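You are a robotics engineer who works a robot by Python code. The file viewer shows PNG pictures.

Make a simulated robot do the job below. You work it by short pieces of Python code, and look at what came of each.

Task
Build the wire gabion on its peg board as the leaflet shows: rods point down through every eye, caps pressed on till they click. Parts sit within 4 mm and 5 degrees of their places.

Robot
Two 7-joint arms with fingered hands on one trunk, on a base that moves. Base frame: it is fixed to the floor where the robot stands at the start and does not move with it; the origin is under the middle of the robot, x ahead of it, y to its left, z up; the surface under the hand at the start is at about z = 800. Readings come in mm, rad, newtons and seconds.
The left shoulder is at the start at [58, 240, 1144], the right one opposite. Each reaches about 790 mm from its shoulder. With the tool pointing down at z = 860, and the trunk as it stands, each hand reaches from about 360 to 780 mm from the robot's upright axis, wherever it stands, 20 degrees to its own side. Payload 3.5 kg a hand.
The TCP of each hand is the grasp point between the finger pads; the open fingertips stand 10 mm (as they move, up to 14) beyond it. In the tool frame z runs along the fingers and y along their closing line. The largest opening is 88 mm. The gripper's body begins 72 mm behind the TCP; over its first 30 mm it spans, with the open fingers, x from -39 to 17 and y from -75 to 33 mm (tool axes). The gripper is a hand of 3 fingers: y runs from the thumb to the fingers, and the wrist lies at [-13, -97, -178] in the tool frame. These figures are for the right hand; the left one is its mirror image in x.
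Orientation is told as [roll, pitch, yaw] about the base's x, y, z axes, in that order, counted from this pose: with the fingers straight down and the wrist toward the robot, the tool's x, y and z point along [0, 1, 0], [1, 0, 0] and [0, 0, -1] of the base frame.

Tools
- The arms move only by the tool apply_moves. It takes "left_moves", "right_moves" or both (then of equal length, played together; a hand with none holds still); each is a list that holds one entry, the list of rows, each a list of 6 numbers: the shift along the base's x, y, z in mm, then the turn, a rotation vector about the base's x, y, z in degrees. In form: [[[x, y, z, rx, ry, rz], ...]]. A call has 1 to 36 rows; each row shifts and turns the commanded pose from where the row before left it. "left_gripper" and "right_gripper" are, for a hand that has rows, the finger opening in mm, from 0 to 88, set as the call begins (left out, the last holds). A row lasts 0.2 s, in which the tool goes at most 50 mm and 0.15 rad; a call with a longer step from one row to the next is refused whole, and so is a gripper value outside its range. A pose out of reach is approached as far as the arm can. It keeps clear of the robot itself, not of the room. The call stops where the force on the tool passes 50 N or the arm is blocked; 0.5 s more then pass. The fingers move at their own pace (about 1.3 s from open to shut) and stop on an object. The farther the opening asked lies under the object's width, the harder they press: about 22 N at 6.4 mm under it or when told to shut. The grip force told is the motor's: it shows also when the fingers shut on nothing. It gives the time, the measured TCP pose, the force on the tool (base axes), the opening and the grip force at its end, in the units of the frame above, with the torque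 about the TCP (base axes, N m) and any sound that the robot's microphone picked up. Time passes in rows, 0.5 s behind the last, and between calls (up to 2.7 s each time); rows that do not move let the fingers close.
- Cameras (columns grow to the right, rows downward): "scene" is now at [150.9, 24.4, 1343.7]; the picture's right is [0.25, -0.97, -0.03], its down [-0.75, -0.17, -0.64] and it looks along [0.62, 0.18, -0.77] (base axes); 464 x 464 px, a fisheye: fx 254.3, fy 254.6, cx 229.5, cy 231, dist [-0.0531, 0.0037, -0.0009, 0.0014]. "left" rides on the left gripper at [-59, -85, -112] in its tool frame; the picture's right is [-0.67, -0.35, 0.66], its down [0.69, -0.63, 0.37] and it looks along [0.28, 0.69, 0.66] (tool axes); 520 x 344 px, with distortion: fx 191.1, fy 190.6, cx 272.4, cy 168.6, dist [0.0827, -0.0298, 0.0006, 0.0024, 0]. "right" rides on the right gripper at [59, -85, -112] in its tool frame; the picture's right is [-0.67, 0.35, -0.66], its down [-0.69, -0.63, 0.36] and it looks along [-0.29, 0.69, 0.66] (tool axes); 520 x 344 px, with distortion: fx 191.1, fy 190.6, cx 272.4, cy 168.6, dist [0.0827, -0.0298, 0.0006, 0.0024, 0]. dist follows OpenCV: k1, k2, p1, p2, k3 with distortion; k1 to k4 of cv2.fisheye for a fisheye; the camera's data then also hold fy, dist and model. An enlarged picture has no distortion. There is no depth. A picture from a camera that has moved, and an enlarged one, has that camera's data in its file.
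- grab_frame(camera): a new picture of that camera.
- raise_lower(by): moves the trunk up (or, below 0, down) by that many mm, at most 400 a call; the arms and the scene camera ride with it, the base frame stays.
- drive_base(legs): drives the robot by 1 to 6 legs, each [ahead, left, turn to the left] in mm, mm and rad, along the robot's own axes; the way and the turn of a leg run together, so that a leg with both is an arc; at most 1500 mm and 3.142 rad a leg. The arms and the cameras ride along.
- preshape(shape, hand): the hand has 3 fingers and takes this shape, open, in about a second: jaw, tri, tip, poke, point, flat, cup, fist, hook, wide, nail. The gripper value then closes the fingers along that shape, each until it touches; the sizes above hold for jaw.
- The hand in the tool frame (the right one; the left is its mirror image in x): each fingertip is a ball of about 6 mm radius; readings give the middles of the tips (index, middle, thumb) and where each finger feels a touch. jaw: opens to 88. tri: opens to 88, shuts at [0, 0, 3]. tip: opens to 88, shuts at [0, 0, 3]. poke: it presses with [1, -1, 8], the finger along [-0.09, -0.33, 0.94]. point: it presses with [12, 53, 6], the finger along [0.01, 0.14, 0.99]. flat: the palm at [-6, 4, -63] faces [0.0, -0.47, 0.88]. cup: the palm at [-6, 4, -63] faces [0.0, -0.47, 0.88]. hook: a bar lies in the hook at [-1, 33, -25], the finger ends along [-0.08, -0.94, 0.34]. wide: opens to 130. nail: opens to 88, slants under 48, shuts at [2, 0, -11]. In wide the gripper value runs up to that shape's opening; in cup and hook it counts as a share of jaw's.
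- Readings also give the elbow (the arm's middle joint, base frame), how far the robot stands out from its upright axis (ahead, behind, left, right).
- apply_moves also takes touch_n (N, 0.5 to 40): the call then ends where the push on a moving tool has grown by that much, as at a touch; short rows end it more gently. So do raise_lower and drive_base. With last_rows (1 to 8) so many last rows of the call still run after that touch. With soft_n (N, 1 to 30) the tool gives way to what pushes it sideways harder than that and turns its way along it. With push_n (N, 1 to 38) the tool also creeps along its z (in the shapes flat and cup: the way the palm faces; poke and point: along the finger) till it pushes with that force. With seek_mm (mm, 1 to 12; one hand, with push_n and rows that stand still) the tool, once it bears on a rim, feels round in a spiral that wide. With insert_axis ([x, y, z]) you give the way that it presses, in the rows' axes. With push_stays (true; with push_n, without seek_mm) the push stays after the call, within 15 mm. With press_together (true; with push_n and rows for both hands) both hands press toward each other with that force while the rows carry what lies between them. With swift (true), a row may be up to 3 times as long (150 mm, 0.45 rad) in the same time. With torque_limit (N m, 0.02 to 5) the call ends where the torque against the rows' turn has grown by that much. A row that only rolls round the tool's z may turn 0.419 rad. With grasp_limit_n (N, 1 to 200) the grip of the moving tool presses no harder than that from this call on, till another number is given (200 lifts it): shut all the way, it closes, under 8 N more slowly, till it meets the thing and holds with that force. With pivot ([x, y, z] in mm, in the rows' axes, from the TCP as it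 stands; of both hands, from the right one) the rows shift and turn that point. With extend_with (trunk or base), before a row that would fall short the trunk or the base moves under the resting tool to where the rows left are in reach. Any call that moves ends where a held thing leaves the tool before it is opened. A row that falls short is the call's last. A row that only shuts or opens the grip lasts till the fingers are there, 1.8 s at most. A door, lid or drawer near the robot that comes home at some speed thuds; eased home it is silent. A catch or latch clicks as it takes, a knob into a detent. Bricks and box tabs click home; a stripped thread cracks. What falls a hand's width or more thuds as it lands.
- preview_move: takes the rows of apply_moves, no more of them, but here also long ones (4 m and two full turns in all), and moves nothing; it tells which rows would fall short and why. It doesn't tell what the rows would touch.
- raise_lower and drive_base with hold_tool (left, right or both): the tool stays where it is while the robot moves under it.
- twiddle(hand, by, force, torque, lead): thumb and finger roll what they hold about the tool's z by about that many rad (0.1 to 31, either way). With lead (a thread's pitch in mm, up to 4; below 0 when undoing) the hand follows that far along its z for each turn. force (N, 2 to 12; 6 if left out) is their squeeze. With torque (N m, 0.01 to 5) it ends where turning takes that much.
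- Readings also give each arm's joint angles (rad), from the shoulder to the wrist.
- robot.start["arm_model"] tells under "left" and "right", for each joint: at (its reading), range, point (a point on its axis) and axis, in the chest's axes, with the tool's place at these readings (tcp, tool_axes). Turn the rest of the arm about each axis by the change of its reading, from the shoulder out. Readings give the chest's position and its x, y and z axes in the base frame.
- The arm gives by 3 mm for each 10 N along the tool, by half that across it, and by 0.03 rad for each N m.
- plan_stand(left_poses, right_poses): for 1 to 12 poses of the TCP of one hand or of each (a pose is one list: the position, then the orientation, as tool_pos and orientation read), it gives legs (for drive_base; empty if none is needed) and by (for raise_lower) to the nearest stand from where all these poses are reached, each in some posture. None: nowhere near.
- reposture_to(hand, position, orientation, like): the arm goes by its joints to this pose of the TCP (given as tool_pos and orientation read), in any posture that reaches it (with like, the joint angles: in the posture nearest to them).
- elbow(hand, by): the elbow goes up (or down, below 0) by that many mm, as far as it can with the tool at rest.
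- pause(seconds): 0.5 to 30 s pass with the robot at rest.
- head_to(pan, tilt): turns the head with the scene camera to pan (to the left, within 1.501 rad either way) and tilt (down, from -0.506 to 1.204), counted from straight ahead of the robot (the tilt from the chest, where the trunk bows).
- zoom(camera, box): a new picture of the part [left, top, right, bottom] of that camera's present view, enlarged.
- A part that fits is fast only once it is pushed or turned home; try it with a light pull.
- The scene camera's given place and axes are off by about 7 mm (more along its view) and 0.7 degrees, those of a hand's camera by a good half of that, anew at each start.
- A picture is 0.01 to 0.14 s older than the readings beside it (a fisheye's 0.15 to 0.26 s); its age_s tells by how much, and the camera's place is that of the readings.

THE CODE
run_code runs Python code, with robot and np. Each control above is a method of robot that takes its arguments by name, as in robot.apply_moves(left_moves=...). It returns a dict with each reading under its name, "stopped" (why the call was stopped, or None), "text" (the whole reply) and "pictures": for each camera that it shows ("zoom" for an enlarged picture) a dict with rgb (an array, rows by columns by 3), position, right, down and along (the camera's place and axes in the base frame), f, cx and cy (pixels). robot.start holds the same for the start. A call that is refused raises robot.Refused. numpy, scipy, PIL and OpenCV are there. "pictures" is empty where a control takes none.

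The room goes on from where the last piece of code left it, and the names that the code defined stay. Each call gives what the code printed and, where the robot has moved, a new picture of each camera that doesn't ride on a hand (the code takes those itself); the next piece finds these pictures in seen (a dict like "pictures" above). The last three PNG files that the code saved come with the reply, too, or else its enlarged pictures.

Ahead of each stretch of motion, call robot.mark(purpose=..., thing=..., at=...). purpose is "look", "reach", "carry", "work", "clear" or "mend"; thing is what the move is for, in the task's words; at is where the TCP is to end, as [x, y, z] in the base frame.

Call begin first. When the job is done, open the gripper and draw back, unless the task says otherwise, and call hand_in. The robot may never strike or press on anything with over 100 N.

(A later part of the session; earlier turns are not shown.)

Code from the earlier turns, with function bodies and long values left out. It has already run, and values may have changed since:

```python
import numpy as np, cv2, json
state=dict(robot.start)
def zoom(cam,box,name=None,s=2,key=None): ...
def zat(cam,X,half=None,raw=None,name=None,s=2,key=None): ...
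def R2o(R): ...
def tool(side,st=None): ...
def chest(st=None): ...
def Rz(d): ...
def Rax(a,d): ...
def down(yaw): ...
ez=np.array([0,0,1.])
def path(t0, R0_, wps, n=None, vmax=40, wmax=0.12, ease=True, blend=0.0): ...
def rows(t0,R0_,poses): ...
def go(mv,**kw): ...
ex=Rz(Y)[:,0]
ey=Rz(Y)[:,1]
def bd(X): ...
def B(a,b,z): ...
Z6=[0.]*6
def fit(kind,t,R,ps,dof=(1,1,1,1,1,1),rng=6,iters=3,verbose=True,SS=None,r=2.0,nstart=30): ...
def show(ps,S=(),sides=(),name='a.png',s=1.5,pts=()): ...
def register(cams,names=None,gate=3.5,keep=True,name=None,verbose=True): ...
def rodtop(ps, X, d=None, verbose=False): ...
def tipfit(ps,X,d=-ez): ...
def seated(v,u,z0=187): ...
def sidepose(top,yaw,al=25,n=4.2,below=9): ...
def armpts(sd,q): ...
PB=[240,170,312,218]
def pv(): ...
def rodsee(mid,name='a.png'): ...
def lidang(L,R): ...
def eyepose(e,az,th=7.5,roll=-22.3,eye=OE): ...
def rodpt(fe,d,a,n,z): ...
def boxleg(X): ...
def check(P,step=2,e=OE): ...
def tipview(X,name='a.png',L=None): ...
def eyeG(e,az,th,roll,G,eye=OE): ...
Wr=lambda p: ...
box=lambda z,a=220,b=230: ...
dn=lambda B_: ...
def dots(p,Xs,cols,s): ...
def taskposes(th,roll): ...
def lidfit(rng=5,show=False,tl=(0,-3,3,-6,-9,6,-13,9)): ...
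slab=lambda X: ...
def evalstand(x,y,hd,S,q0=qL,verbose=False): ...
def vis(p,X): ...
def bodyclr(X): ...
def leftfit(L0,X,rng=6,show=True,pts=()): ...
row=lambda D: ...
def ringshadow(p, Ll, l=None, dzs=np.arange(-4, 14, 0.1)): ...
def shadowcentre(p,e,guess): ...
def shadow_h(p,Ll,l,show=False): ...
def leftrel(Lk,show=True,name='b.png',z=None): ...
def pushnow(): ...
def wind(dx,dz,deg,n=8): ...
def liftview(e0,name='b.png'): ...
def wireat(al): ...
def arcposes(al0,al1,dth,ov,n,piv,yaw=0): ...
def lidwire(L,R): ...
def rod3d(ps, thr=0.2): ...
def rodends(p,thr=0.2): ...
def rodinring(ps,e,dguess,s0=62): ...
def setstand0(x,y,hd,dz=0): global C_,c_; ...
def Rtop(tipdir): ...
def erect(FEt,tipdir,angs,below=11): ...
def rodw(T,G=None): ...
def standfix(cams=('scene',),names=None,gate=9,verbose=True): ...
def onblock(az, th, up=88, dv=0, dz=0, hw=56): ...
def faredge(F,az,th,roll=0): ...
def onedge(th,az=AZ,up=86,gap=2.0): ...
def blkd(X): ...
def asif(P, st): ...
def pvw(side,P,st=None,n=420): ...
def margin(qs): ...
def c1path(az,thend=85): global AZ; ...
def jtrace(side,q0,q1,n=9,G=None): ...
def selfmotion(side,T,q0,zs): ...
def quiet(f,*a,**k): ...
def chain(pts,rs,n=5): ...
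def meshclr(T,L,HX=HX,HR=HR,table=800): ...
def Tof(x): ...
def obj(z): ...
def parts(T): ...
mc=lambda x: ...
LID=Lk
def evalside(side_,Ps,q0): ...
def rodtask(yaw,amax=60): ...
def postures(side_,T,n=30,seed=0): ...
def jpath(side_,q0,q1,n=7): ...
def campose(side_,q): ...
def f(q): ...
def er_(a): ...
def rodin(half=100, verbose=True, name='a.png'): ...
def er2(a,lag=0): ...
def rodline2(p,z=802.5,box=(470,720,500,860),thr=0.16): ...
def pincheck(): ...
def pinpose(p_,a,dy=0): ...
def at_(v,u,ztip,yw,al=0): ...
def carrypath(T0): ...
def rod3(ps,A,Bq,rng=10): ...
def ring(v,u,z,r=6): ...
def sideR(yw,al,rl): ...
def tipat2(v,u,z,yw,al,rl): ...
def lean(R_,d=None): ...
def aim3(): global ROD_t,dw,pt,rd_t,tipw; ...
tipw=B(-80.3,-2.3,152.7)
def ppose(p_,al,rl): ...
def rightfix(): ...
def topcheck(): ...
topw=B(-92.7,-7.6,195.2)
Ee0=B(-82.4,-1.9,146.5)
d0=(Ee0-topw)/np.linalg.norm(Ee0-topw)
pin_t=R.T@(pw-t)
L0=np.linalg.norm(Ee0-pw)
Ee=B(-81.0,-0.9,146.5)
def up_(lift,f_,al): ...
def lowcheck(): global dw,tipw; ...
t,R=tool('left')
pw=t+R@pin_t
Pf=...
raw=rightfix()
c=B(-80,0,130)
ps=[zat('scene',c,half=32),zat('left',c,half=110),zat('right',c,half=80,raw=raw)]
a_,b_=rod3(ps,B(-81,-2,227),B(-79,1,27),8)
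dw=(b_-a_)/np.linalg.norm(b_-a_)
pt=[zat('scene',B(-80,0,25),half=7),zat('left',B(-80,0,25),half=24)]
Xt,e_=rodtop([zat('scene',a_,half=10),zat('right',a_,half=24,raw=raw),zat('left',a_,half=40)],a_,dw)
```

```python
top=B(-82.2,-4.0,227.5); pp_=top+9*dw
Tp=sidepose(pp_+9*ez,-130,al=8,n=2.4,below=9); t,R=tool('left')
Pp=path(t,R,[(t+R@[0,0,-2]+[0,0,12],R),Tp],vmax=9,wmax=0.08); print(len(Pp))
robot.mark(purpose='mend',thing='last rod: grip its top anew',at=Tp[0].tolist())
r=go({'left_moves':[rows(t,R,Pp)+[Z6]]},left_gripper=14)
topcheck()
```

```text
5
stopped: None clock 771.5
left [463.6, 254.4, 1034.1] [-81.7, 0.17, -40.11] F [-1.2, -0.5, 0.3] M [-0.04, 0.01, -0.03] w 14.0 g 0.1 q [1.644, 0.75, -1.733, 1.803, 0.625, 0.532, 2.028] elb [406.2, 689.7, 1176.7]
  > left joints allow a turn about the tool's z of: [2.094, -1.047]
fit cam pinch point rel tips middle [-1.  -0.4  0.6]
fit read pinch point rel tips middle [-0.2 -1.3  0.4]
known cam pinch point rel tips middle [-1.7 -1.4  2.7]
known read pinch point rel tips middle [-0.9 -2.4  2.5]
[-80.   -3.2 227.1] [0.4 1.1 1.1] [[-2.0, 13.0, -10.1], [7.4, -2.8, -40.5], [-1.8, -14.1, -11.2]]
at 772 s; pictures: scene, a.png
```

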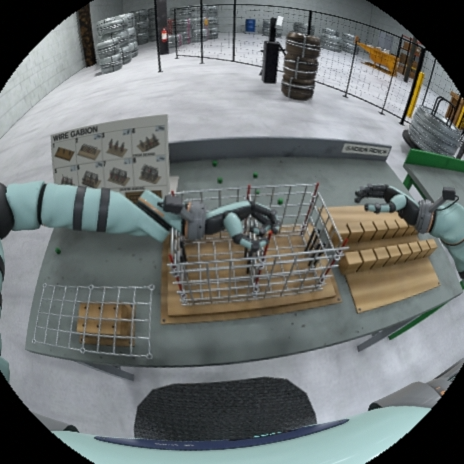

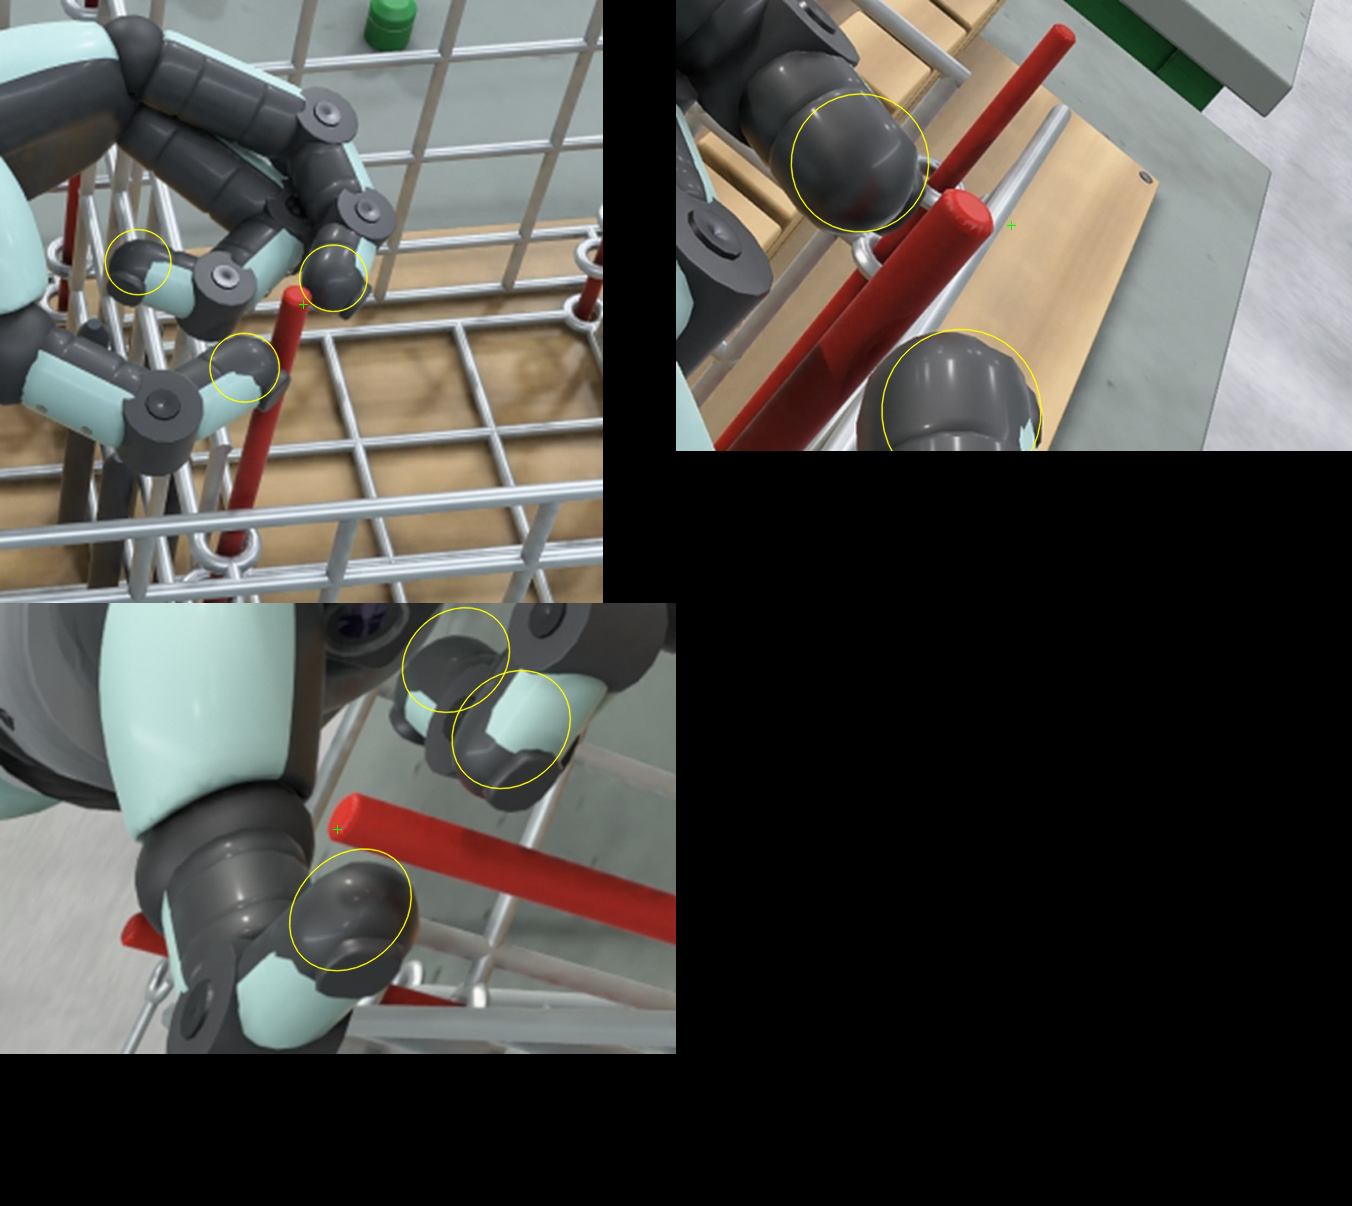

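```python
t,R=tool('left')
r=go({'left_moves':[[row(R@[0,-0.6,-1.6]),Z6,Z6,Z6,Z6]]},left_gripper=4.5,grasp_limit_n=4); print(state['left_fingertips'])
r=go({'left_moves':[[Z6]]},left_gripper=0.8,grasp_limit_n=4); print(state['left_fingertips'],pv()[1])
top=B(-80,-3.2,227.1); topcheck()
```

```text
stopped: None clock 772.8
left [463.7, 256.1, 1033.8] [-81.7, 0.17, -40.11] F [-0.3, 0.3, 0.6] M [0.0, -0.03, 0.0] w 5.3 g 0.1 q [1.644, 0.754, -1.737, 1.803, 0.621, 0.538, 2.03] elb [402.1, 692.5, 1177.0]
  > left_mean force: [-0.07, 0.06, 0.04]
  > right_mean force: [0.01, 0.19, 0.1]
  > left joints allow a turn about the tool's z of: [2.094, -1.047]
[[-2.3, 8.7, -9.4], [7.4, -2.8, -40.5], [-1.8, -9.1, -12.3]]
stopped: None clock 773.9
left [463.7, 256.1, 1033.9] [-81.7, 0.17, -40.11] F [0.5, -0.2, 0.0] M [0.0, 0.02, 0.0] w 1.3 g 4.0 q [1.644, 0.754, -1.737, 1.803, 0.621, 0.538, 2.03] elb [406.0, 693.7, 1178.0]
  > left_mean force: [-0.08, 0.4, 0.19]
  > left_touch: [[-2.7, 2.4, -9.0], -, [-1.7, -3.1, -8.2]]
  > right_mean force: [0.2, 0.17, 0.17]
  > left joints allow a turn about the tool's z of: [2.094, -1.047]
[[-2.4, 6.1, -11.1], [7.0, -3.2, -44.1], [-1.7, -6.9, -11.8]] (14.82, 29.62)
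fit cam pinch point rel tips middle [-0.5 -1.2  4. ]
fit read pinch point rel tips middle [-1.4 -0.9  4.4]
known cam pinch point rel tips middle [ 0.5 -0.8  2.2]
known read pinch point rel tips middle [-0.4 -0.5  2.5]
[-81.7  -4.3 227.8] [0.4 0.4] [[-2.4, 6.1, -11.1], [7.0, -3.2, -44.1], [-1.7, -6.9, -11.8]]
at 774 s; pictures: scene, a.png
```

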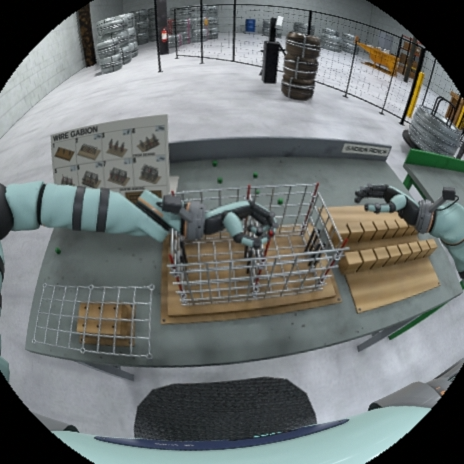

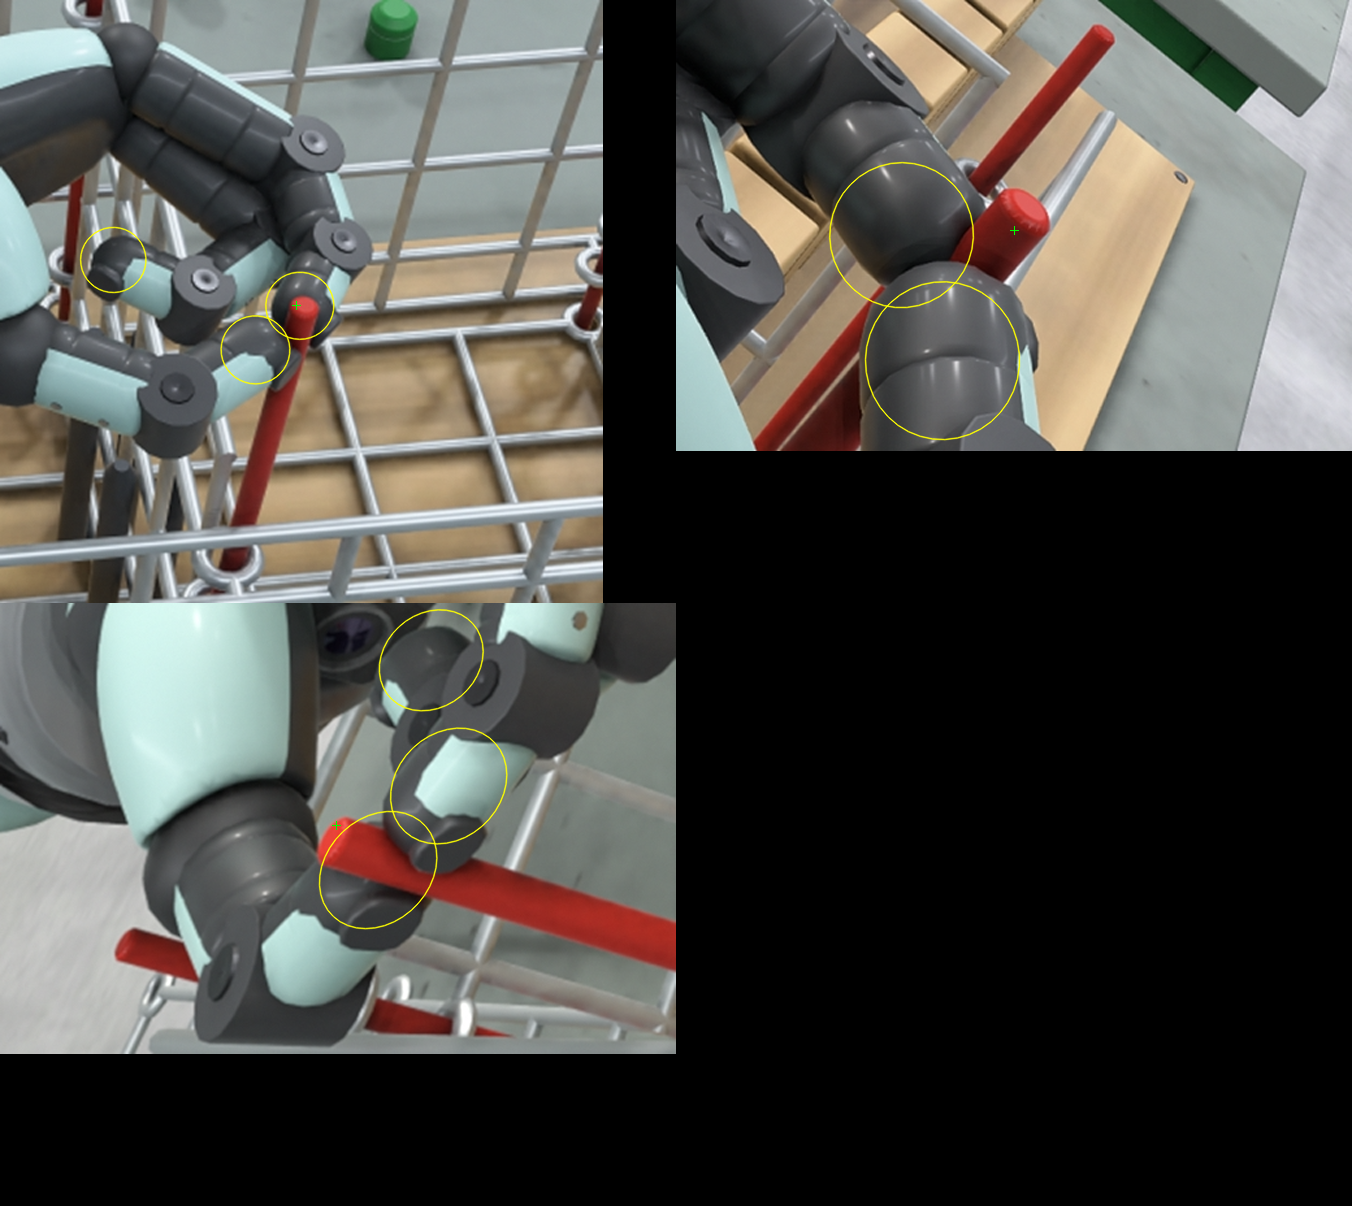

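```python
t,R=tool('left')
robot.mark(purpose='mend',thing='last rod: centre its point',at=(t+2.2*ex+5*ey+2.5*ez).tolist())
r=go({'left_moves':[[row(0.6*ex+1.5*ey+2.5*ez),row(1.6*ex+3.7*ey)]]})
register(['scene','left'],verbose=False)
pt=[zat('scene',B(-80,0,25),half=7),zat('left',B(-80,0,25),half=24)]
show(pt,[ring(-79.2,0.2,47),ring(-80.8,-0.8,26.5),ring(-81.3,0,2.6)],s=1.5); print(bd(tool('left')[0])-bd(t))
```

```text
stopped: None clock 774.7
left [465.0, 259.9, 1035.7] [-81.7, 0.17, -40.11] F [-1.1, -0.4, -0.2] M [0.01, 0.02, 0.04] w 1.2 g 3.9 q [1.653, 0.768, -1.744, 1.805, 0.611, 0.553, 2.035] elb [402.3, 696.6, 1181.4]
  > left_touch: [[-1.4, 0.8, -8.5], -, [-1.8, -2.3, -8.4]]
  > left joints allow a turn about the tool's z of: [2.094, -1.047]
[1.6 3.7 1.8]
at 775 s; pictures: scene, a.png
```

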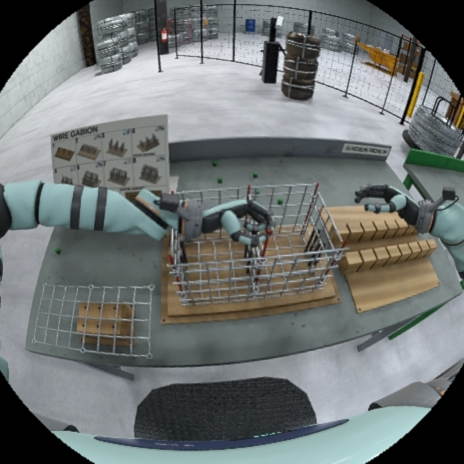

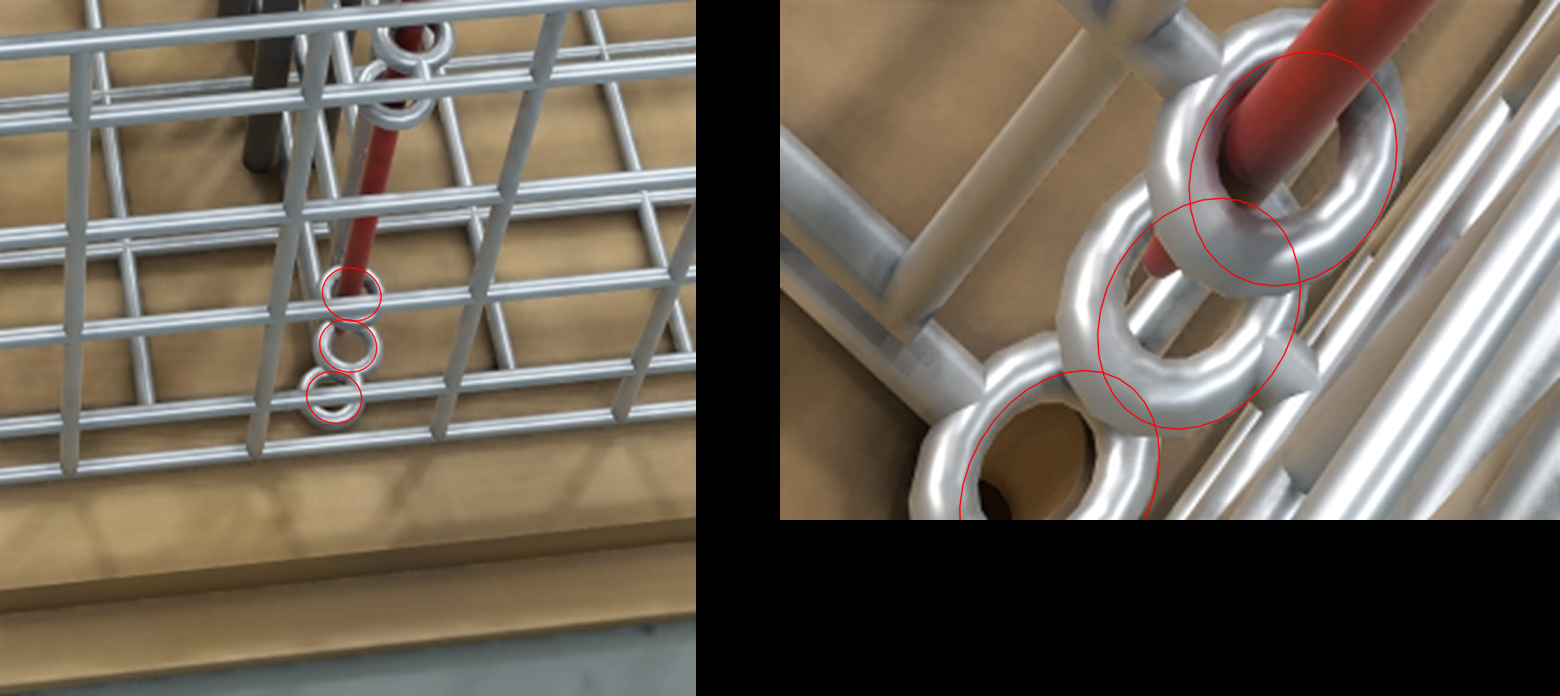

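```python
r=go({'left_moves':[[row(3.2*ex+0.6*ey)]]})
register(['scene','left'],verbose=False)
pt=[zat('scene',B(-80,0,25),half=7),zat('left',B(-80,0,25),half=24),zat('scene',B(-80,0,140),half=7),zat('left',B(-80,0,140),half=30)]
show(pt,[],s=1.4); print(bd(tool('left')[0])-bd(t))
```

```text
stopped: None clock 775.2
left [467.5, 261.9, 1037.2] [-81.7, 0.17, -40.11] F [-0.8, -0.8, 0.2] M [-0.03, 0.0, 0.02] w 1.2 g 4.1 q [1.658, 0.766, -1.751, 1.792, 0.602, 0.567, 2.042] elb [405.0, 693.4, 1183.5]
  > left_touch: [[-2.1, 0.9, -7.8], -, [-2.7, -3.1, -7.8]]
  > left joints allow a turn about the tool's z of: [2.094, -1.047]
[4.3 5.4 3.3]
at 775 s; pictures: scene, a.png
```

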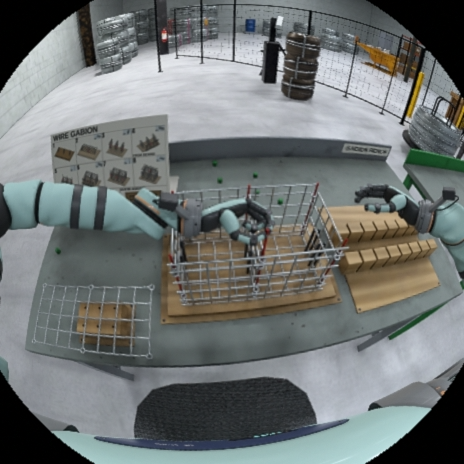

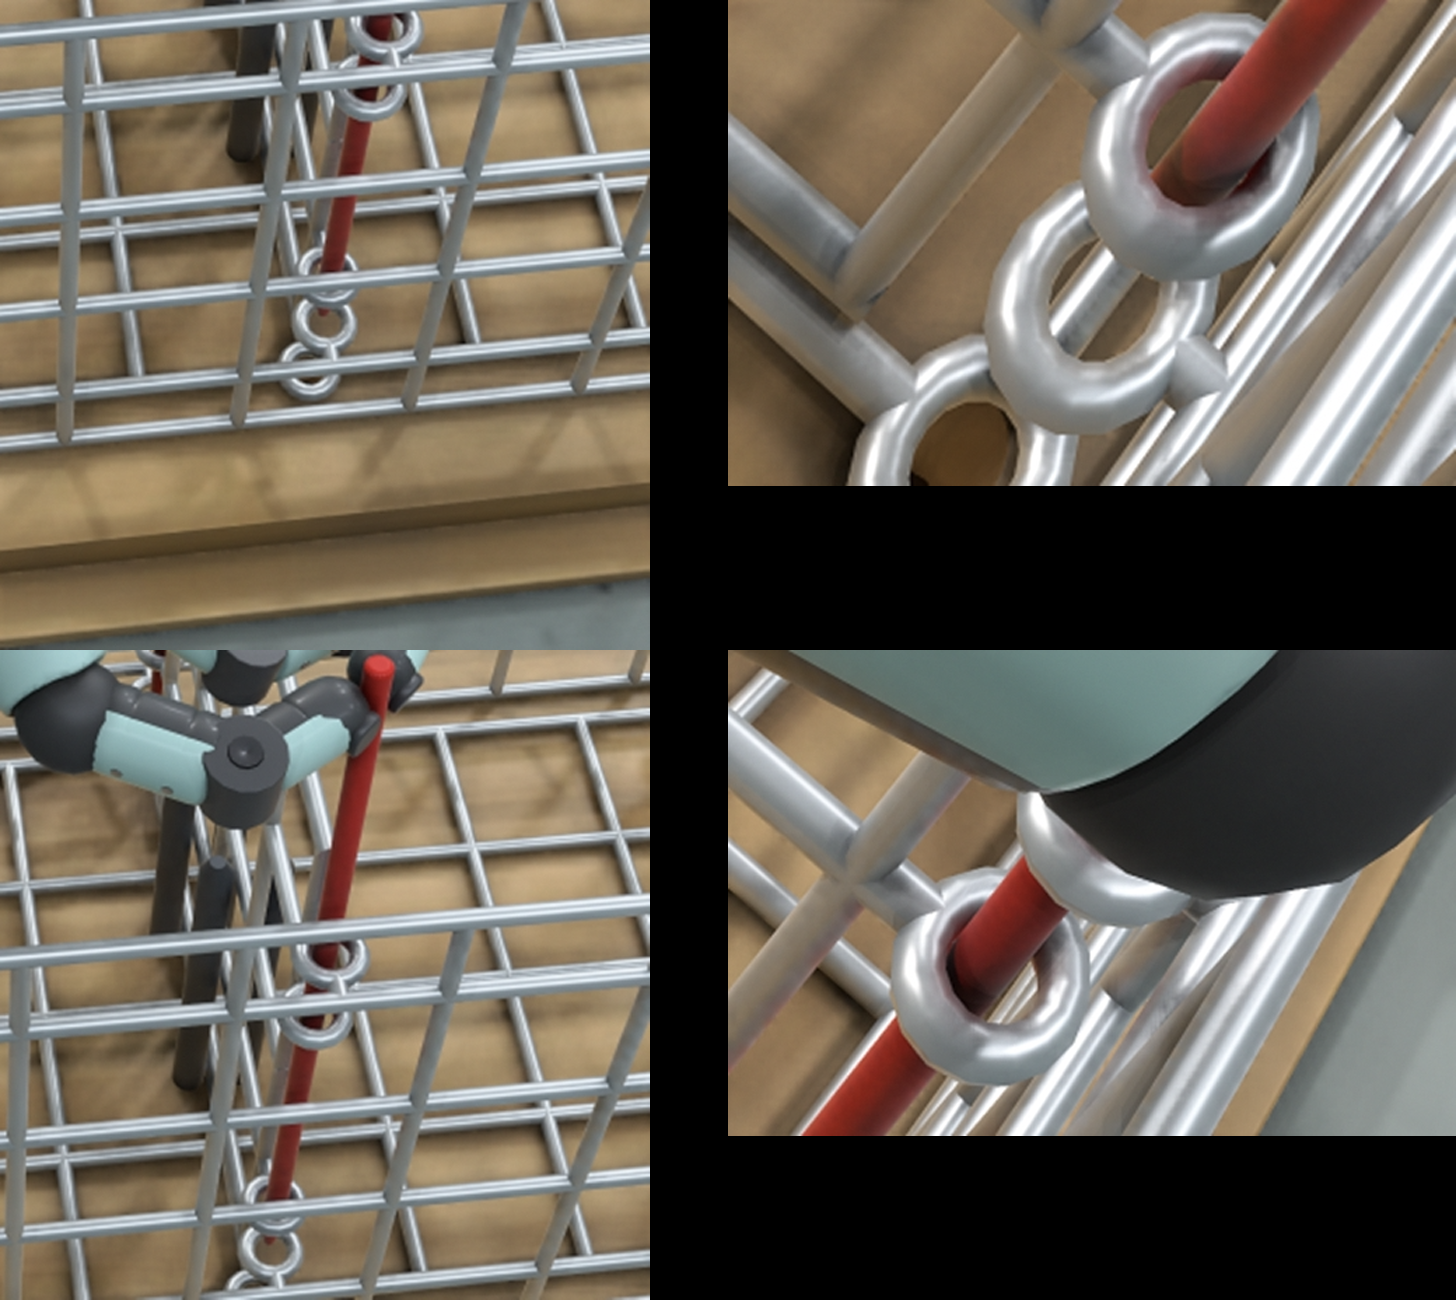

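```python
t,R=tool('left'); pin_t=np.array([-2.5,-0.8,-7.5]); pw=t+R@pin_t; print(bd(pw))
Pf=[ppose(pw+dv*ex+du*ey+[0,0,-dz],al,0) for dv,du,dz,al in[(-0.2,0,5,8.3),(-0.5,-0.2,11,8.3),(-0.9,-0.4,18,8.3),(-1.3,-0.6,25,9),(-1.6,-0.8,31,11),(-1.9,-1,36,13.5)]]
print(bd(Pf[-1][0]))
robot.mark(purpose='work',thing='last rod: down through the front middle eyes',at=Pf[-1][0].tolist())
r=go({'left_moves':[rows(t,R,Pf)]},touch_n=2.5); print(state['left_fingertips'])
Xt=seated(-80,0,195)
```

```text
[-76.4   1.4 221.2]
[-82.5  -4.9 181. ]
stopped: None clock 777.2
left [467.2, 260.7, 1000.8] [-76.66, -0.46, -40.11] F [1.0, 0.1, -0.1] M [-0.02, 0.01, -0.02] w 1.2 g 4.4 q [1.623, 0.735, -1.773, 1.772, 0.574, 0.517, 1.99] elb [405.5, 691.6, 1170.7]
  > left_touch: [[-2.0, 0.5, -7.9], -, [-1.2, -3.1, -8.3]]
  > left joints allow a turn about the tool's z of: [2.094, -1.047]
[[-2.7, 7.0, -10.4], [7.4, -2.8, -46.6], [-1.7, -6.9, -11.8]]
rod top None None
at 777 s; pictures: scene, a.png
```

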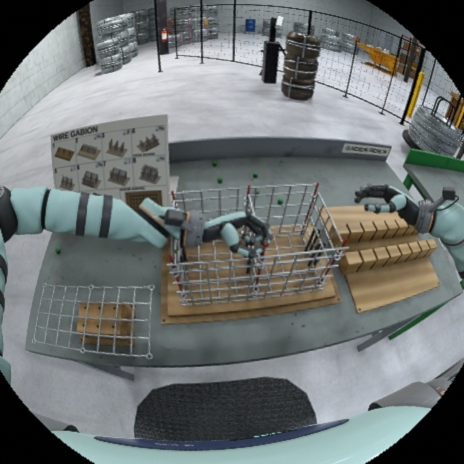

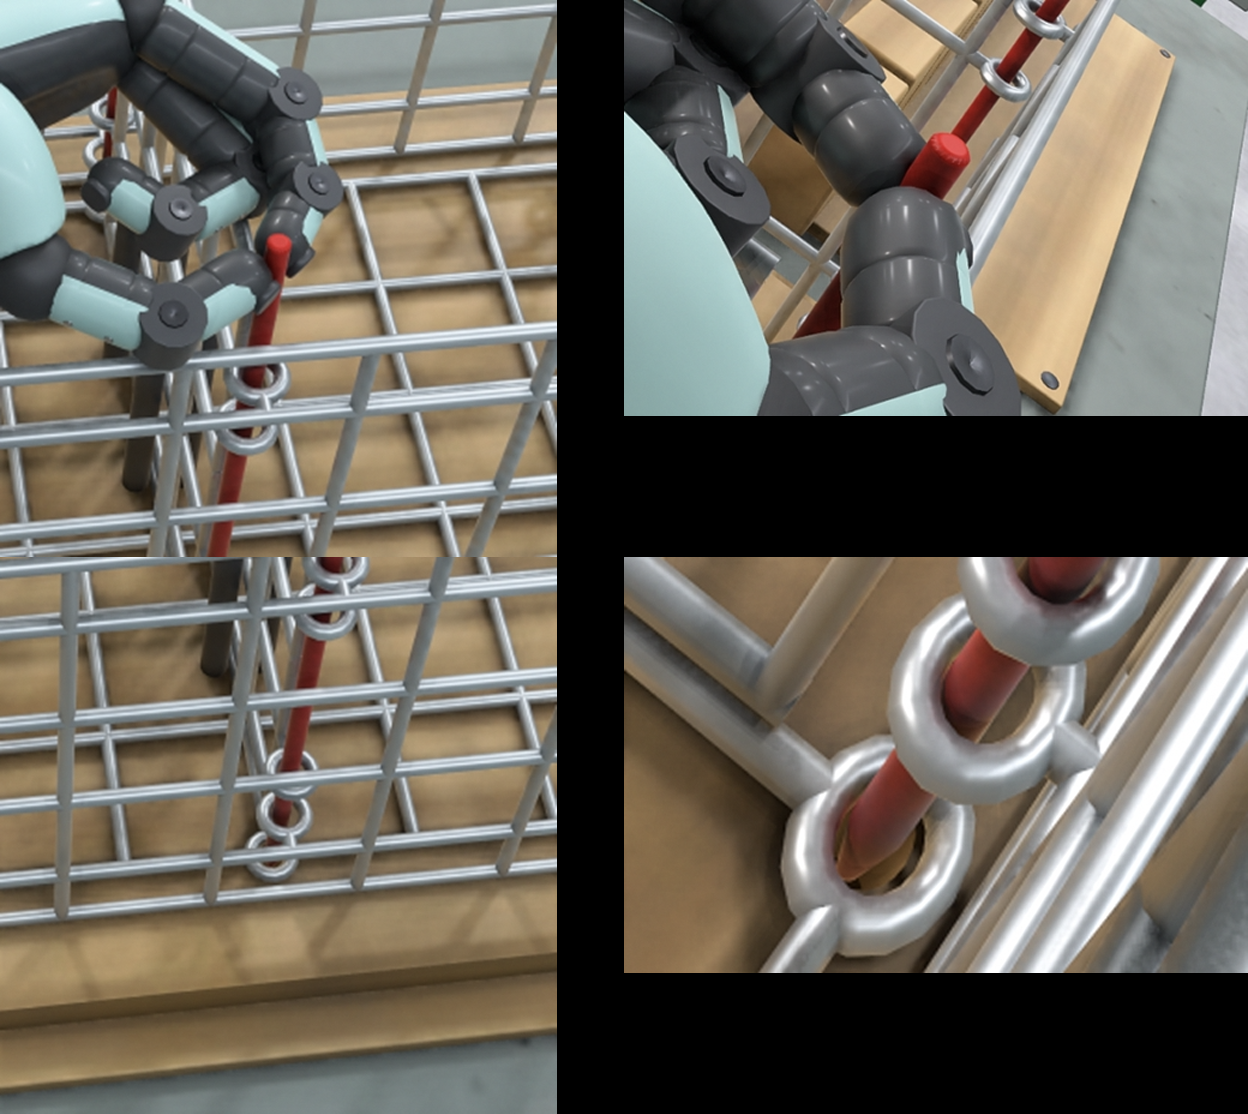

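```python
t,R=tool('left')
robot.mark(purpose='clear',thing='last rod',at=(t+R@[0,0,-14]+[0,0,32]).tolist())
r=go({'left_moves':[[Z6,Z6,row(R@[0,0,-4]+[0,0,6]),row(R@[0,0,-10]+[0,0,26])]]},left_gripper=16)
register(['scene','left'],verbose=False); raw=rightfix()
X=B(-80,0,186); ps=[zat('scene',X,half=12),zat('left',X,half=40),zat('right',X,half=30,raw=raw)]; Xt,e_=rodtop(ps,X); print(None if Xt is None else bd(Xt),e_)
show(ps+[zat('left',B(-80,0,20),half=28)],[],s=1.3,pts=[Xt] if Xt is not None else [])
```

```text
stopped: None clock 779.3
left [475.8, 271.1, 1036.1] [-76.55, -0.52, -40.11] F [-0.6, 0.4, 0.2] M [0.01, -0.02, -0.03] w 15.8 g 0.1 q [1.723, 0.791, -1.796, 1.796, 0.569, 0.555, 2.059] elb [400.3, 695.7, 1201.8]
  > left joints allow a turn about the tool's z of: [2.094, -1.047]
[-78.7  -2.3 185.8] [0.1 0.1]
at 779 s; pictures: scene, a.png
```

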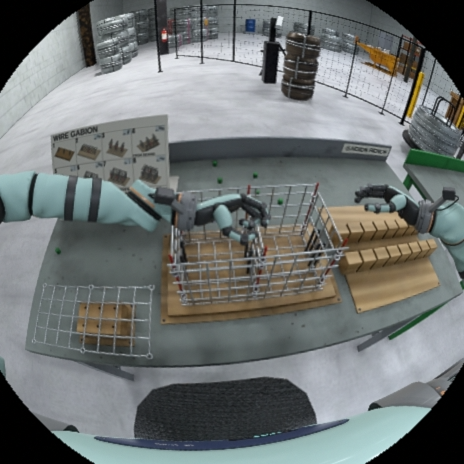

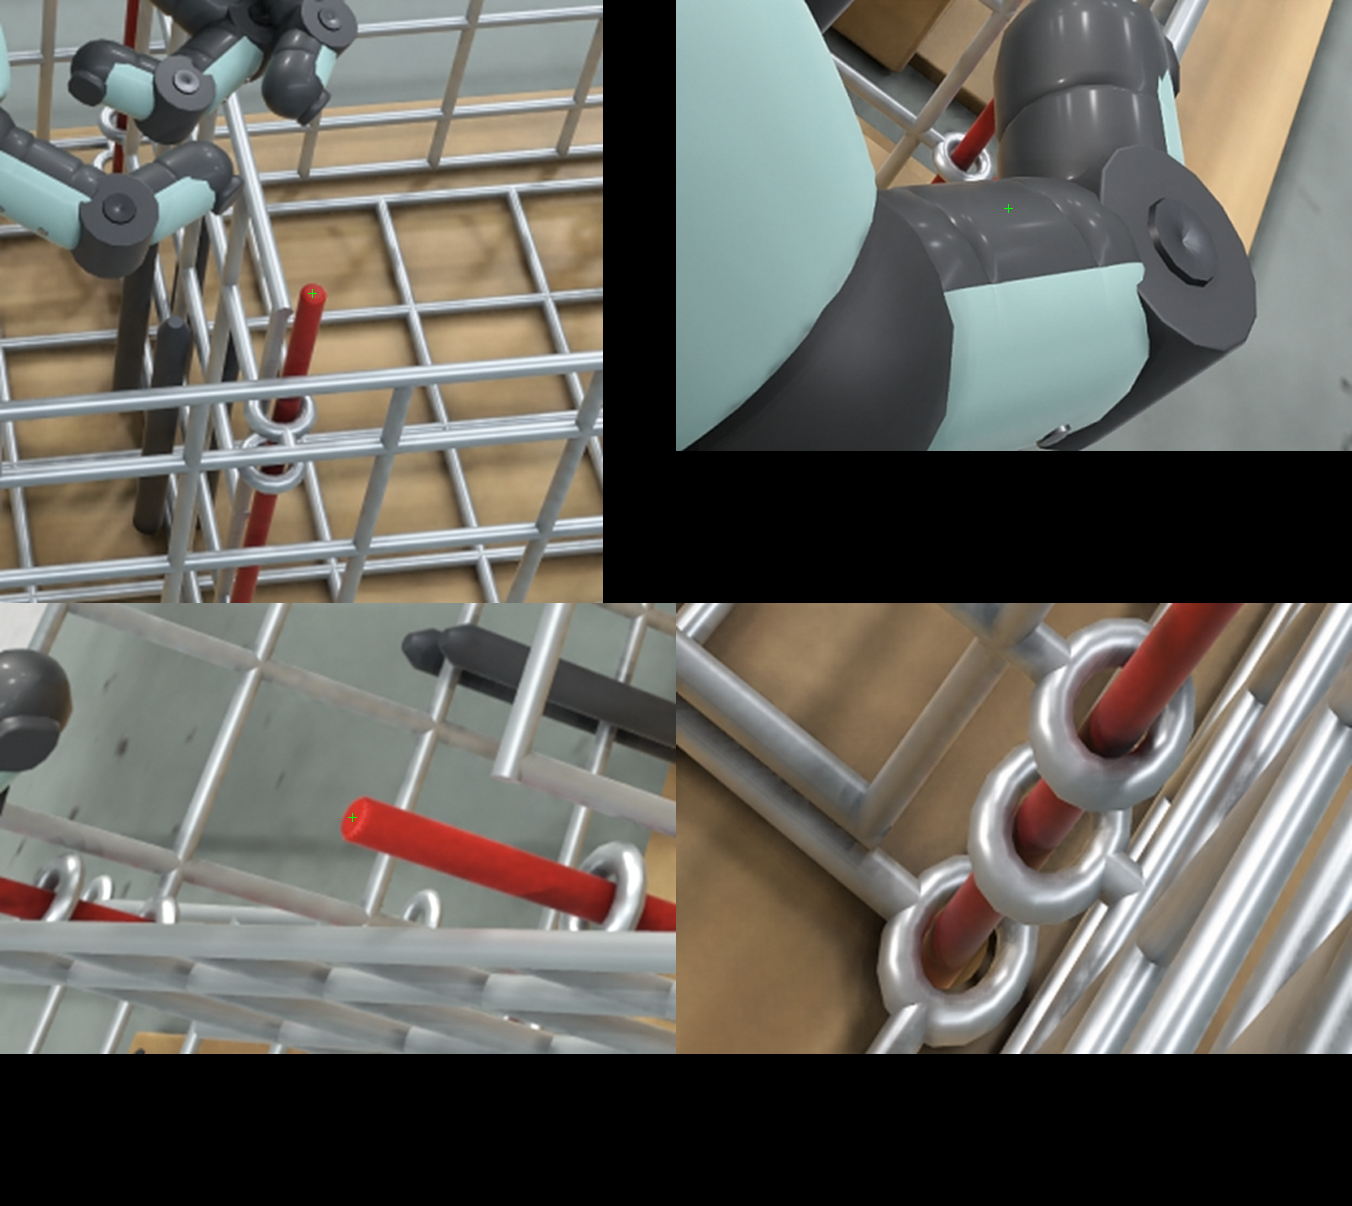

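```python
TOPS={}
for v in(-80,80):
    for u in(160,0,-160):
        X=B(v,u,186); ps=[zat('scene',X,half=10),zat('left',X,half=30),zat('right',X,half=26,raw=raw)]; Xt,e_=rodtop(ps,X); TOPS[v,u]=Xt; print(v,u,None if Xt is None else (bd(Xt)-[v,u,0]).round(1),e_)
pr=[zat('scene',LID[0],half=60)]; Lk=fit('flat',LID[0]*[1,1,0]+[0,0,852.2],LID[1],pr,dof=(1,1,0,0,0,1),rng=4,verbose=True); print(Lk[0],np.degrees(np.arctan2(Lk[1][1,0],Lk[1][0,0])))
def lidframe(c,yaw): return np.array(c,float),Rz(yaw)      # axes: v (ahead), u (left), up
def grips(F,tl=8,zw=-5.0):
    out={}
    for sd,sg in(('left',1),('right',-1)):
        Rg_=Rax([1,0,0],-sg*tl)@down(-90*sg); p_=np.array([20*sg,120*sg,0.])-Rg_@[2*sg,0,zw]; out[sd]=(F[0]+F[1]@p_,F[1]@Rg_)
    return out
FL0=lidframe(Lk[0],np.degrees(np.arctan2(Lk[1][1,0],Lk[1][0,0]))+90); FG=lidframe(B(0,0,171),5.12)
g0,g1=grips(FL0),grips(FG)
for sd in g0:
    print(sd,g0[sd][0],np.degrees(R2o(g0[sd][1])),'wrist',g0[sd][0]+g0[sd][1]@[13 if sd=='left' else -13,-97,-178])
Fs=[FL0]+path(*FL0,[lidframe(FL0[0]+[0,0,130],4),lidframe(FL0[0]+[15,-25,185],4),lidframe(B(0,30,222),5.12),FG],vmax=40,blend=0.7)
for sd in g0:
    Ps=[grips(F)[sd] for F in Fs]
    for q_ in postures(sd,Ps[0],n=24):
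        qs,s_=evalside(sd,Ps,q_); print(sd,q_.round(2).tolist(),armpts(sd,q_)[0][3].round(0),s_,qs[-1].round(2).tolist())
```

```text
-80 160 [  0.7  -0.2 179.6] [3.4 3.4]
-80 0 [  1.3  -2.2 185.7] [0.1 0.1]
-80 -160 [  1.   -1.8 186.6] [0.9 0.7 1.2]
80 160 None None
80 0 [ -1.4   1.7 187. ] [0.7 0.6 0.4]
80 -160 [ -0.7   2.2 186.9] [0.8 0.8]
fit flat n 140 score 0.297 last step [-0. -0.  0.  0.  0.  0.]
[379.3 652.4 852.2] -86.08254365584527
left [389.1 772.6 847.2] [ -0.   -8.  -86.1] wrist [ 393.8  894.1 1010. ]
right [365.5 531.9 847.2] [ 0.  -8.  93.9] wrist [ 386.7  412.2 1010. ]
left [0.42, 1.61, -0.8, 1.6, -1.02, 1.34, 0.86] [ 145.  874. 1153.] err 0.1 min|q6| 1.22 margins [1.57, 0.65, 1.6, 0.6, 1.19, 1.32, 0.79] maxstep 0.18 [1.3, 0.83, -0.97, 1.68, -1.67, 1.22, 2.22]
left [0.94, 1.68, -1.47, 1.62, -0.78, 1.23, 0.74] [ 170.  868. 1189.] err 0.1 min|q6| 0.93 margins [1.39, 0.65, 1.1, 0.58, 1.56, 1.33, 0.81] maxstep 0.15 [1.55, 0.93, -1.34, 1.69, -1.3, 0.93, 2.19]
left [0.08, 1.14, 0.04, 1.58, 2.54, -1.89, -0.97] [ 110.  848. 1026.] err 0.3 min|q6| 1.68 margins [1.21, 0.97, 2.03, 0.61, 0.0, 0.8, 2.04] maxstep 0.16 [1.06, 0.57, -0.54, 1.67, 2.0, -1.68, -0.05]
left [1.59, 0.35, 2.29, 1.61, -0.56, -2.52, -2.28] [ 420.  633. 1127.] err 2.5 min|q6| 2.17 margins [0.55, 0.0, 0.0, 0.6, 1.87, 0.33, 0.71] maxstep 0.12 [2.32, -0.4, 2.57, 1.62, -0.43, -2.18, -1.5]
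left [1.77, 1.55, -2.56, 1.59, -2.86, -1.15, -2.09] [ 226.  846. 1238.] err 4.8 min|q6| 0.64 margins [0.54, 0.82, 0.0, 0.62, 0.0, 1.17, 0.92] maxstep 0.16 [2.24, 0.73, -2.37, 1.67, -2.54, -0.64, -1.64]
left [0.08, 1.23, -0.05, 1.58, -1.67, 1.77, 0.97] [ 111.  857. 1049.] err 0.1 min|q6| 1.52 margins [1.19, 1.07, 1.89, 0.61, 0.87, 0.95, 0.86] maxstep 0.14 [1.12, 0.67, -0.67, 1.67, -1.99, 1.52, 2.14]
left [1.62, 0.38, 2.33, 1.61, 0.61, 2.44, -1.08] [ 420.  637. 1136.] err 2.5 min|q6| 2.18 margins [0.59, 0.0, 0.0, 0.6, 1.67, 0.35, 1.93] maxstep 0.16 [2.32, -0.4, 2.57, 1.62, 1.19, 2.18, 0.12]
right [0.85, 0.11, -1.02, 1.78, -2.73, 1.36, 2.65] [358. 138. 929.] err 0.0 min|q6| 1.34 margins [1.75, 0.52, 1.53, 0.42, 0.14, 1.03, 0.22] maxstep 0.12 [0.74, 1.03, -0.28, 1.82, -1.85, 1.78, 1.74]
right [0.31, -0.4, -0.6, 1.76, 2.86, 1.91, 1.78] [196. 236. 886.] err 14.9 min|q6| 1.91 margins [1.47, 0.0, 1.95, 0.32, 0.0, 0.0, 1.06] maxstep 0.13 [0.64, 0.28, 0.29, 2.07, 2.86, 2.86, 0.99]
right [1.63, 0.29, -1.73, 1.79, -2.44, 0.53, -2.53] [ 461.  163. 1131.] err 5.8 min|q6| 0.07 margins [0.43, 0.68, 0.0, 0.22, 0.03, 1.97, 0.0] maxstep 1.25 [2.28, 1.24, -2.56, 1.83, -2.84, -0.89, -1.64]
right [0.54, -0.15, -0.76, 1.77, 1.09, -1.71, 0.07] [266. 184. 884.] err 0.0 min|q6| 1.66 margins [1.73, 0.3, 1.75, 0.42, 0.45, 0.86, 2.33] maxstep 0.14 [0.7, 0.89, -0.14, 1.82, 2.39, -1.99, -0.16]
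right [1.01, 0.2, -1.17, 1.79, 1.18, -1.18, 0.37] [396. 128. 966.] err 0.0 min|q6| 1.17 margins [1.59, 0.6, 1.4, 0.41, 0.43, 1.15, 2.35] maxstep 0.11 [0.76, 1.08, -0.34, 1.82, 2.41, -1.71, -0.34]
at 779 s; pictures: 7300_zoom.png, 7301_zoom.png, 7303_zoom.png
```

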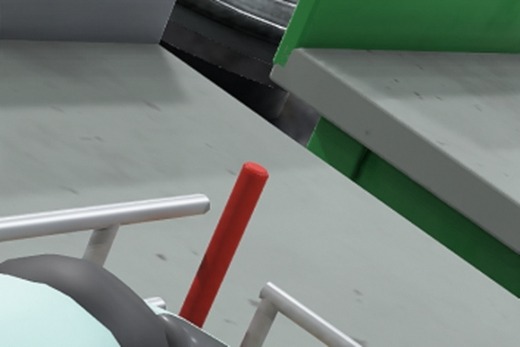

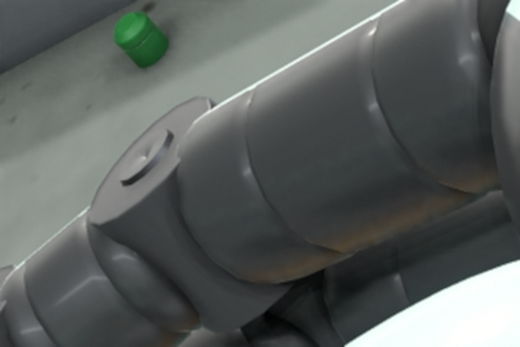

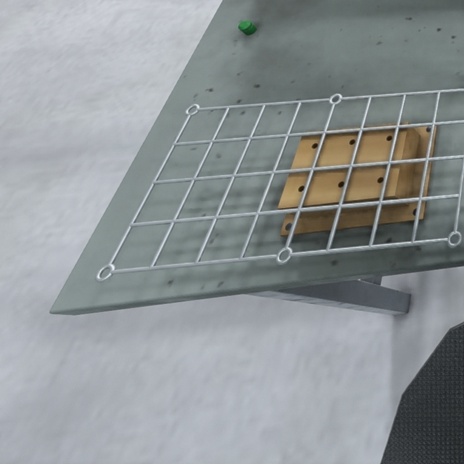

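```python
def grips(F,tl=8,zw=-5.0,gv=60):
    out={}
    for sd,sg in(('left',1),('right',-1)):
        Rg_=Rax([1,0,0],-sg*tl)@down(-90*sg); p_=np.array([gv*sg,120*sg,0.])-Rg_@[2*sg,0,zw]; out[sd]=(F[0]+F[1]@p_,F[1]@Rg_)
    return out
S1=(-25,620,4.0); S2=(70,240,5.0)
def moveto(T,sa,sb):
    Q=Rz(sb[2]-sa[2]); return np.array([sb[0],sb[1],0])+Q@(T[0]-[sa[0],sa[1],0]),Q@T[1]
Fup=lidframe(FL0[0]+[0,0,200],3.9); Fs1=[Fup]+path(*Fup,[FL0],vmax=50)+path(*FL0,[Fup],vmax=50)
Fd=moveto(Fup,S1,S2); print('lid after the drive',bd(Fd[0])); Fs2=path(*Fd,[lidframe(B(0,0,215),5.12),FG],vmax=40)
for sd in('left','right'):
    setstand0(*S1); Ps=[grips(F)[sd] for F in Fs1]; Q_=postures(sd,Ps[0],n=24)
    for q_ in Q_:
        setstand0(*S1); qs,s_=evalside(sd,Ps,q_); Jl=armpts(sd,qs[len(qs)//2])[0]; setstand0(*S2); qs2,s2=evalside(sd,[grips(F)[sd] for F in Fs2],qs[-1]); Jg=armpts(sd,qs2[-1])[0]
        if margin(np.vstack([qs,qs2])).min()>0.1: print(sd,q_.round(2).tolist(),'elbow low',Jl[3].round(0),'at gabion',Jg[3].round(0),'\n    ',s_,'\n    ',s2,qs2[-1].round(2).tolist())
c_,C_=chest()
```

```text
lid after the drive [-73.1  12.8 232.7]
left [1.38, 1.21, -1.03, 1.82, -1.33, 1.24, 2.03] elbow low [ 223. 1078. 1083.] at gabion [ 354.  673. 1150.] 
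     err 0.0 min|q6| 0.94 margins [1.58, 1.35, 1.39, 0.68, 1.45, 1.63, 0.97] maxstep 0.07 
     err 0.0 min|q6| 1.24 margins [1.52, 1.39, 1.44, 0.75, 1.52, 1.54, 1.01] maxstep 0.15 [1.38, 0.99, -1.12, 1.46, -1.34, 1.25, 1.81]
left [1.8, 1.28, -1.6, 1.83, -0.91, 0.98, 1.87] elbow low [ 249. 1068. 1148.] at gabion [ 357.  667. 1207.] 
     err 0.0 min|q6| 0.67 margins [1.17, 1.28, 0.93, 0.68, 1.9, 1.86, 1.11] maxstep 0.08 
     err 0.0 min|q6| 1.02 margins [1.22, 1.33, 1.02, 0.75, 1.91, 1.75, 1.14] maxstep 0.15 [1.63, 1.04, -1.54, 1.47, -0.95, 1.05, 1.7]
left [1.36, 1.2, -1.0, 1.82, 2.49, -1.25, -0.41] elbow low [ 211. 1075. 1050.] at gabion [ 353.  661. 1092.] 
     err 0.0 min|q6| 1.09 margins [1.63, 1.37, 1.6, 0.69, 0.38, 1.48, 2.32] maxstep 0.09 
     err 0.0 min|q6| 1.42 margins [1.69, 1.26, 1.77, 0.76, 0.45, 1.33, 2.57] maxstep 0.15 [1.18, 0.85, -0.75, 1.45, 2.31, -1.51, -0.44]
left [0.99, 0.79, -0.31, 1.8, 2.31, -1.91, 0.04] elbow low [ 177. 1004.  938.] at gabion [ 355.  625. 1035.] 
     err 0.0 min|q6| 1.76 margins [1.77, 0.96, 2.21, 0.7, 0.54, 0.96, 2.58] maxstep 0.11 
     err 0.0 min|q6| 1.86 margins [1.85, 1.04, 2.17, 0.77, 0.56, 0.97, 2.76] maxstep 0.15 [1.04, 0.64, -0.39, 1.45, 2.16, -1.86, -0.25]
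left [0.95, 0.62, -0.15, 1.8, -2.35, 2.19, 1.81] elbow low [ 181. 1020.  952.] at gabion [ 354.  642. 1057.] 
     err 0.0 min|q6| 1.65 margins [1.79, 1.04, 2.15, 0.7, 0.57, 0.73, 1.03] maxstep 0.10 
     err 0.0 min|q6| 1.71 margins [1.82, 1.14, 2.04, 0.77, 0.87, 1.03, 1.06] maxstep 0.15 [1.08, 0.73, -0.53, 1.45, -1.97, 1.71, 1.78]
right [1.2, 1.37, -0.82, 2.32, -1.43, 1.1, 2.42] elbow low [ 233.  152. 1070.] at gabion [ 367. -213. 1129.] 
     err 0.0 min|q6| 0.82 margins [1.77, 1.19, 1.48, 0.18, 1.07, 1.71, 0.57] maxstep 0.08 
     err 0.0 min|q6| 1.16 margins [1.79, 1.24, 1.69, 0.25, 1.35, 1.62, 0.63] maxstep 0.12 [1.1, 1.22, -0.88, 2.03, -1.51, 1.16, 2.15]
right [1.79, 1.5, -1.53, 2.33, -1.1, 0.78, 2.29] elbow low [ 283.  179. 1169.] at gabion [ 371. -203. 1226.] 
     err 0.0 min|q6| 0.33 margins [1.17, 1.07, 0.75, 0.17, 1.45, 2.08, 0.65] maxstep 0.10 
     err 0.0 min|q6| 0.79 margins [1.19, 1.09, 1.0, 0.23, 1.79, 1.98, 0.77] maxstep 0.12 [1.63, 1.34, -1.57, 2.04, -1.05, 0.79, 2.01]
right [2.51, 1.34, -2.41, 2.32, -0.37, 0.52, 1.72] elbow low [ 305.  209. 1211.] at gabion [ 372. -190. 1261.] 
     err 0.0 min|q6| 0.12 margins [0.51, 1.1, 0.23, 0.18, 2.03, 2.23, 0.89] maxstep 0.16 
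     err 0.0 min|q6| 0.66 margins [0.84, 1.12, 0.61, 0.24, 2.03, 2.09, 0.94] maxstep 0.12 [1.85, 1.32, -1.85, 2.04, -0.82, 0.69, 1.87]
right [1.01, 1.23, -0.55, 2.31, 2.27, -1.32, 0.03] elbow low [195. 166. 996.] at gabion [ 364. -197. 1067.] 
     err 0.0 min|q6| 1.19 margins [1.69, 1.34, 1.87, 0.2, 0.59, 1.5, 2.68] maxstep 0.12 
     err 0.0 min|q6| 1.38 margins [1.97, 1.39, 2.0, 0.26, 0.56, 1.38, 2.82] maxstep 0.12 [0.9, 1.04, -0.57, 2.02, 2.2, -1.45, -0.18]
right [0.78, 0.56, -0.05, 2.29, -2.41, 2.33, 2.07] elbow low [154. 216. 921.] at gabion [ 361. -167. 1012.] 
     err 0.0 min|q6| 1.64 margins [1.5, 1.0, 2.18, 0.21, 0.52, 0.61, 0.7] maxstep 0.12 
     err 0.0 min|q6| 1.75 margins [1.93, 1.23, 2.22, 0.27, 0.82, 0.98, 0.75] maxstep 0.12 [0.78, 0.84, -0.34, 2.01, -2.03, 1.75, 2.04]
at 779 s; pictures: none, as the robot has not moved
```

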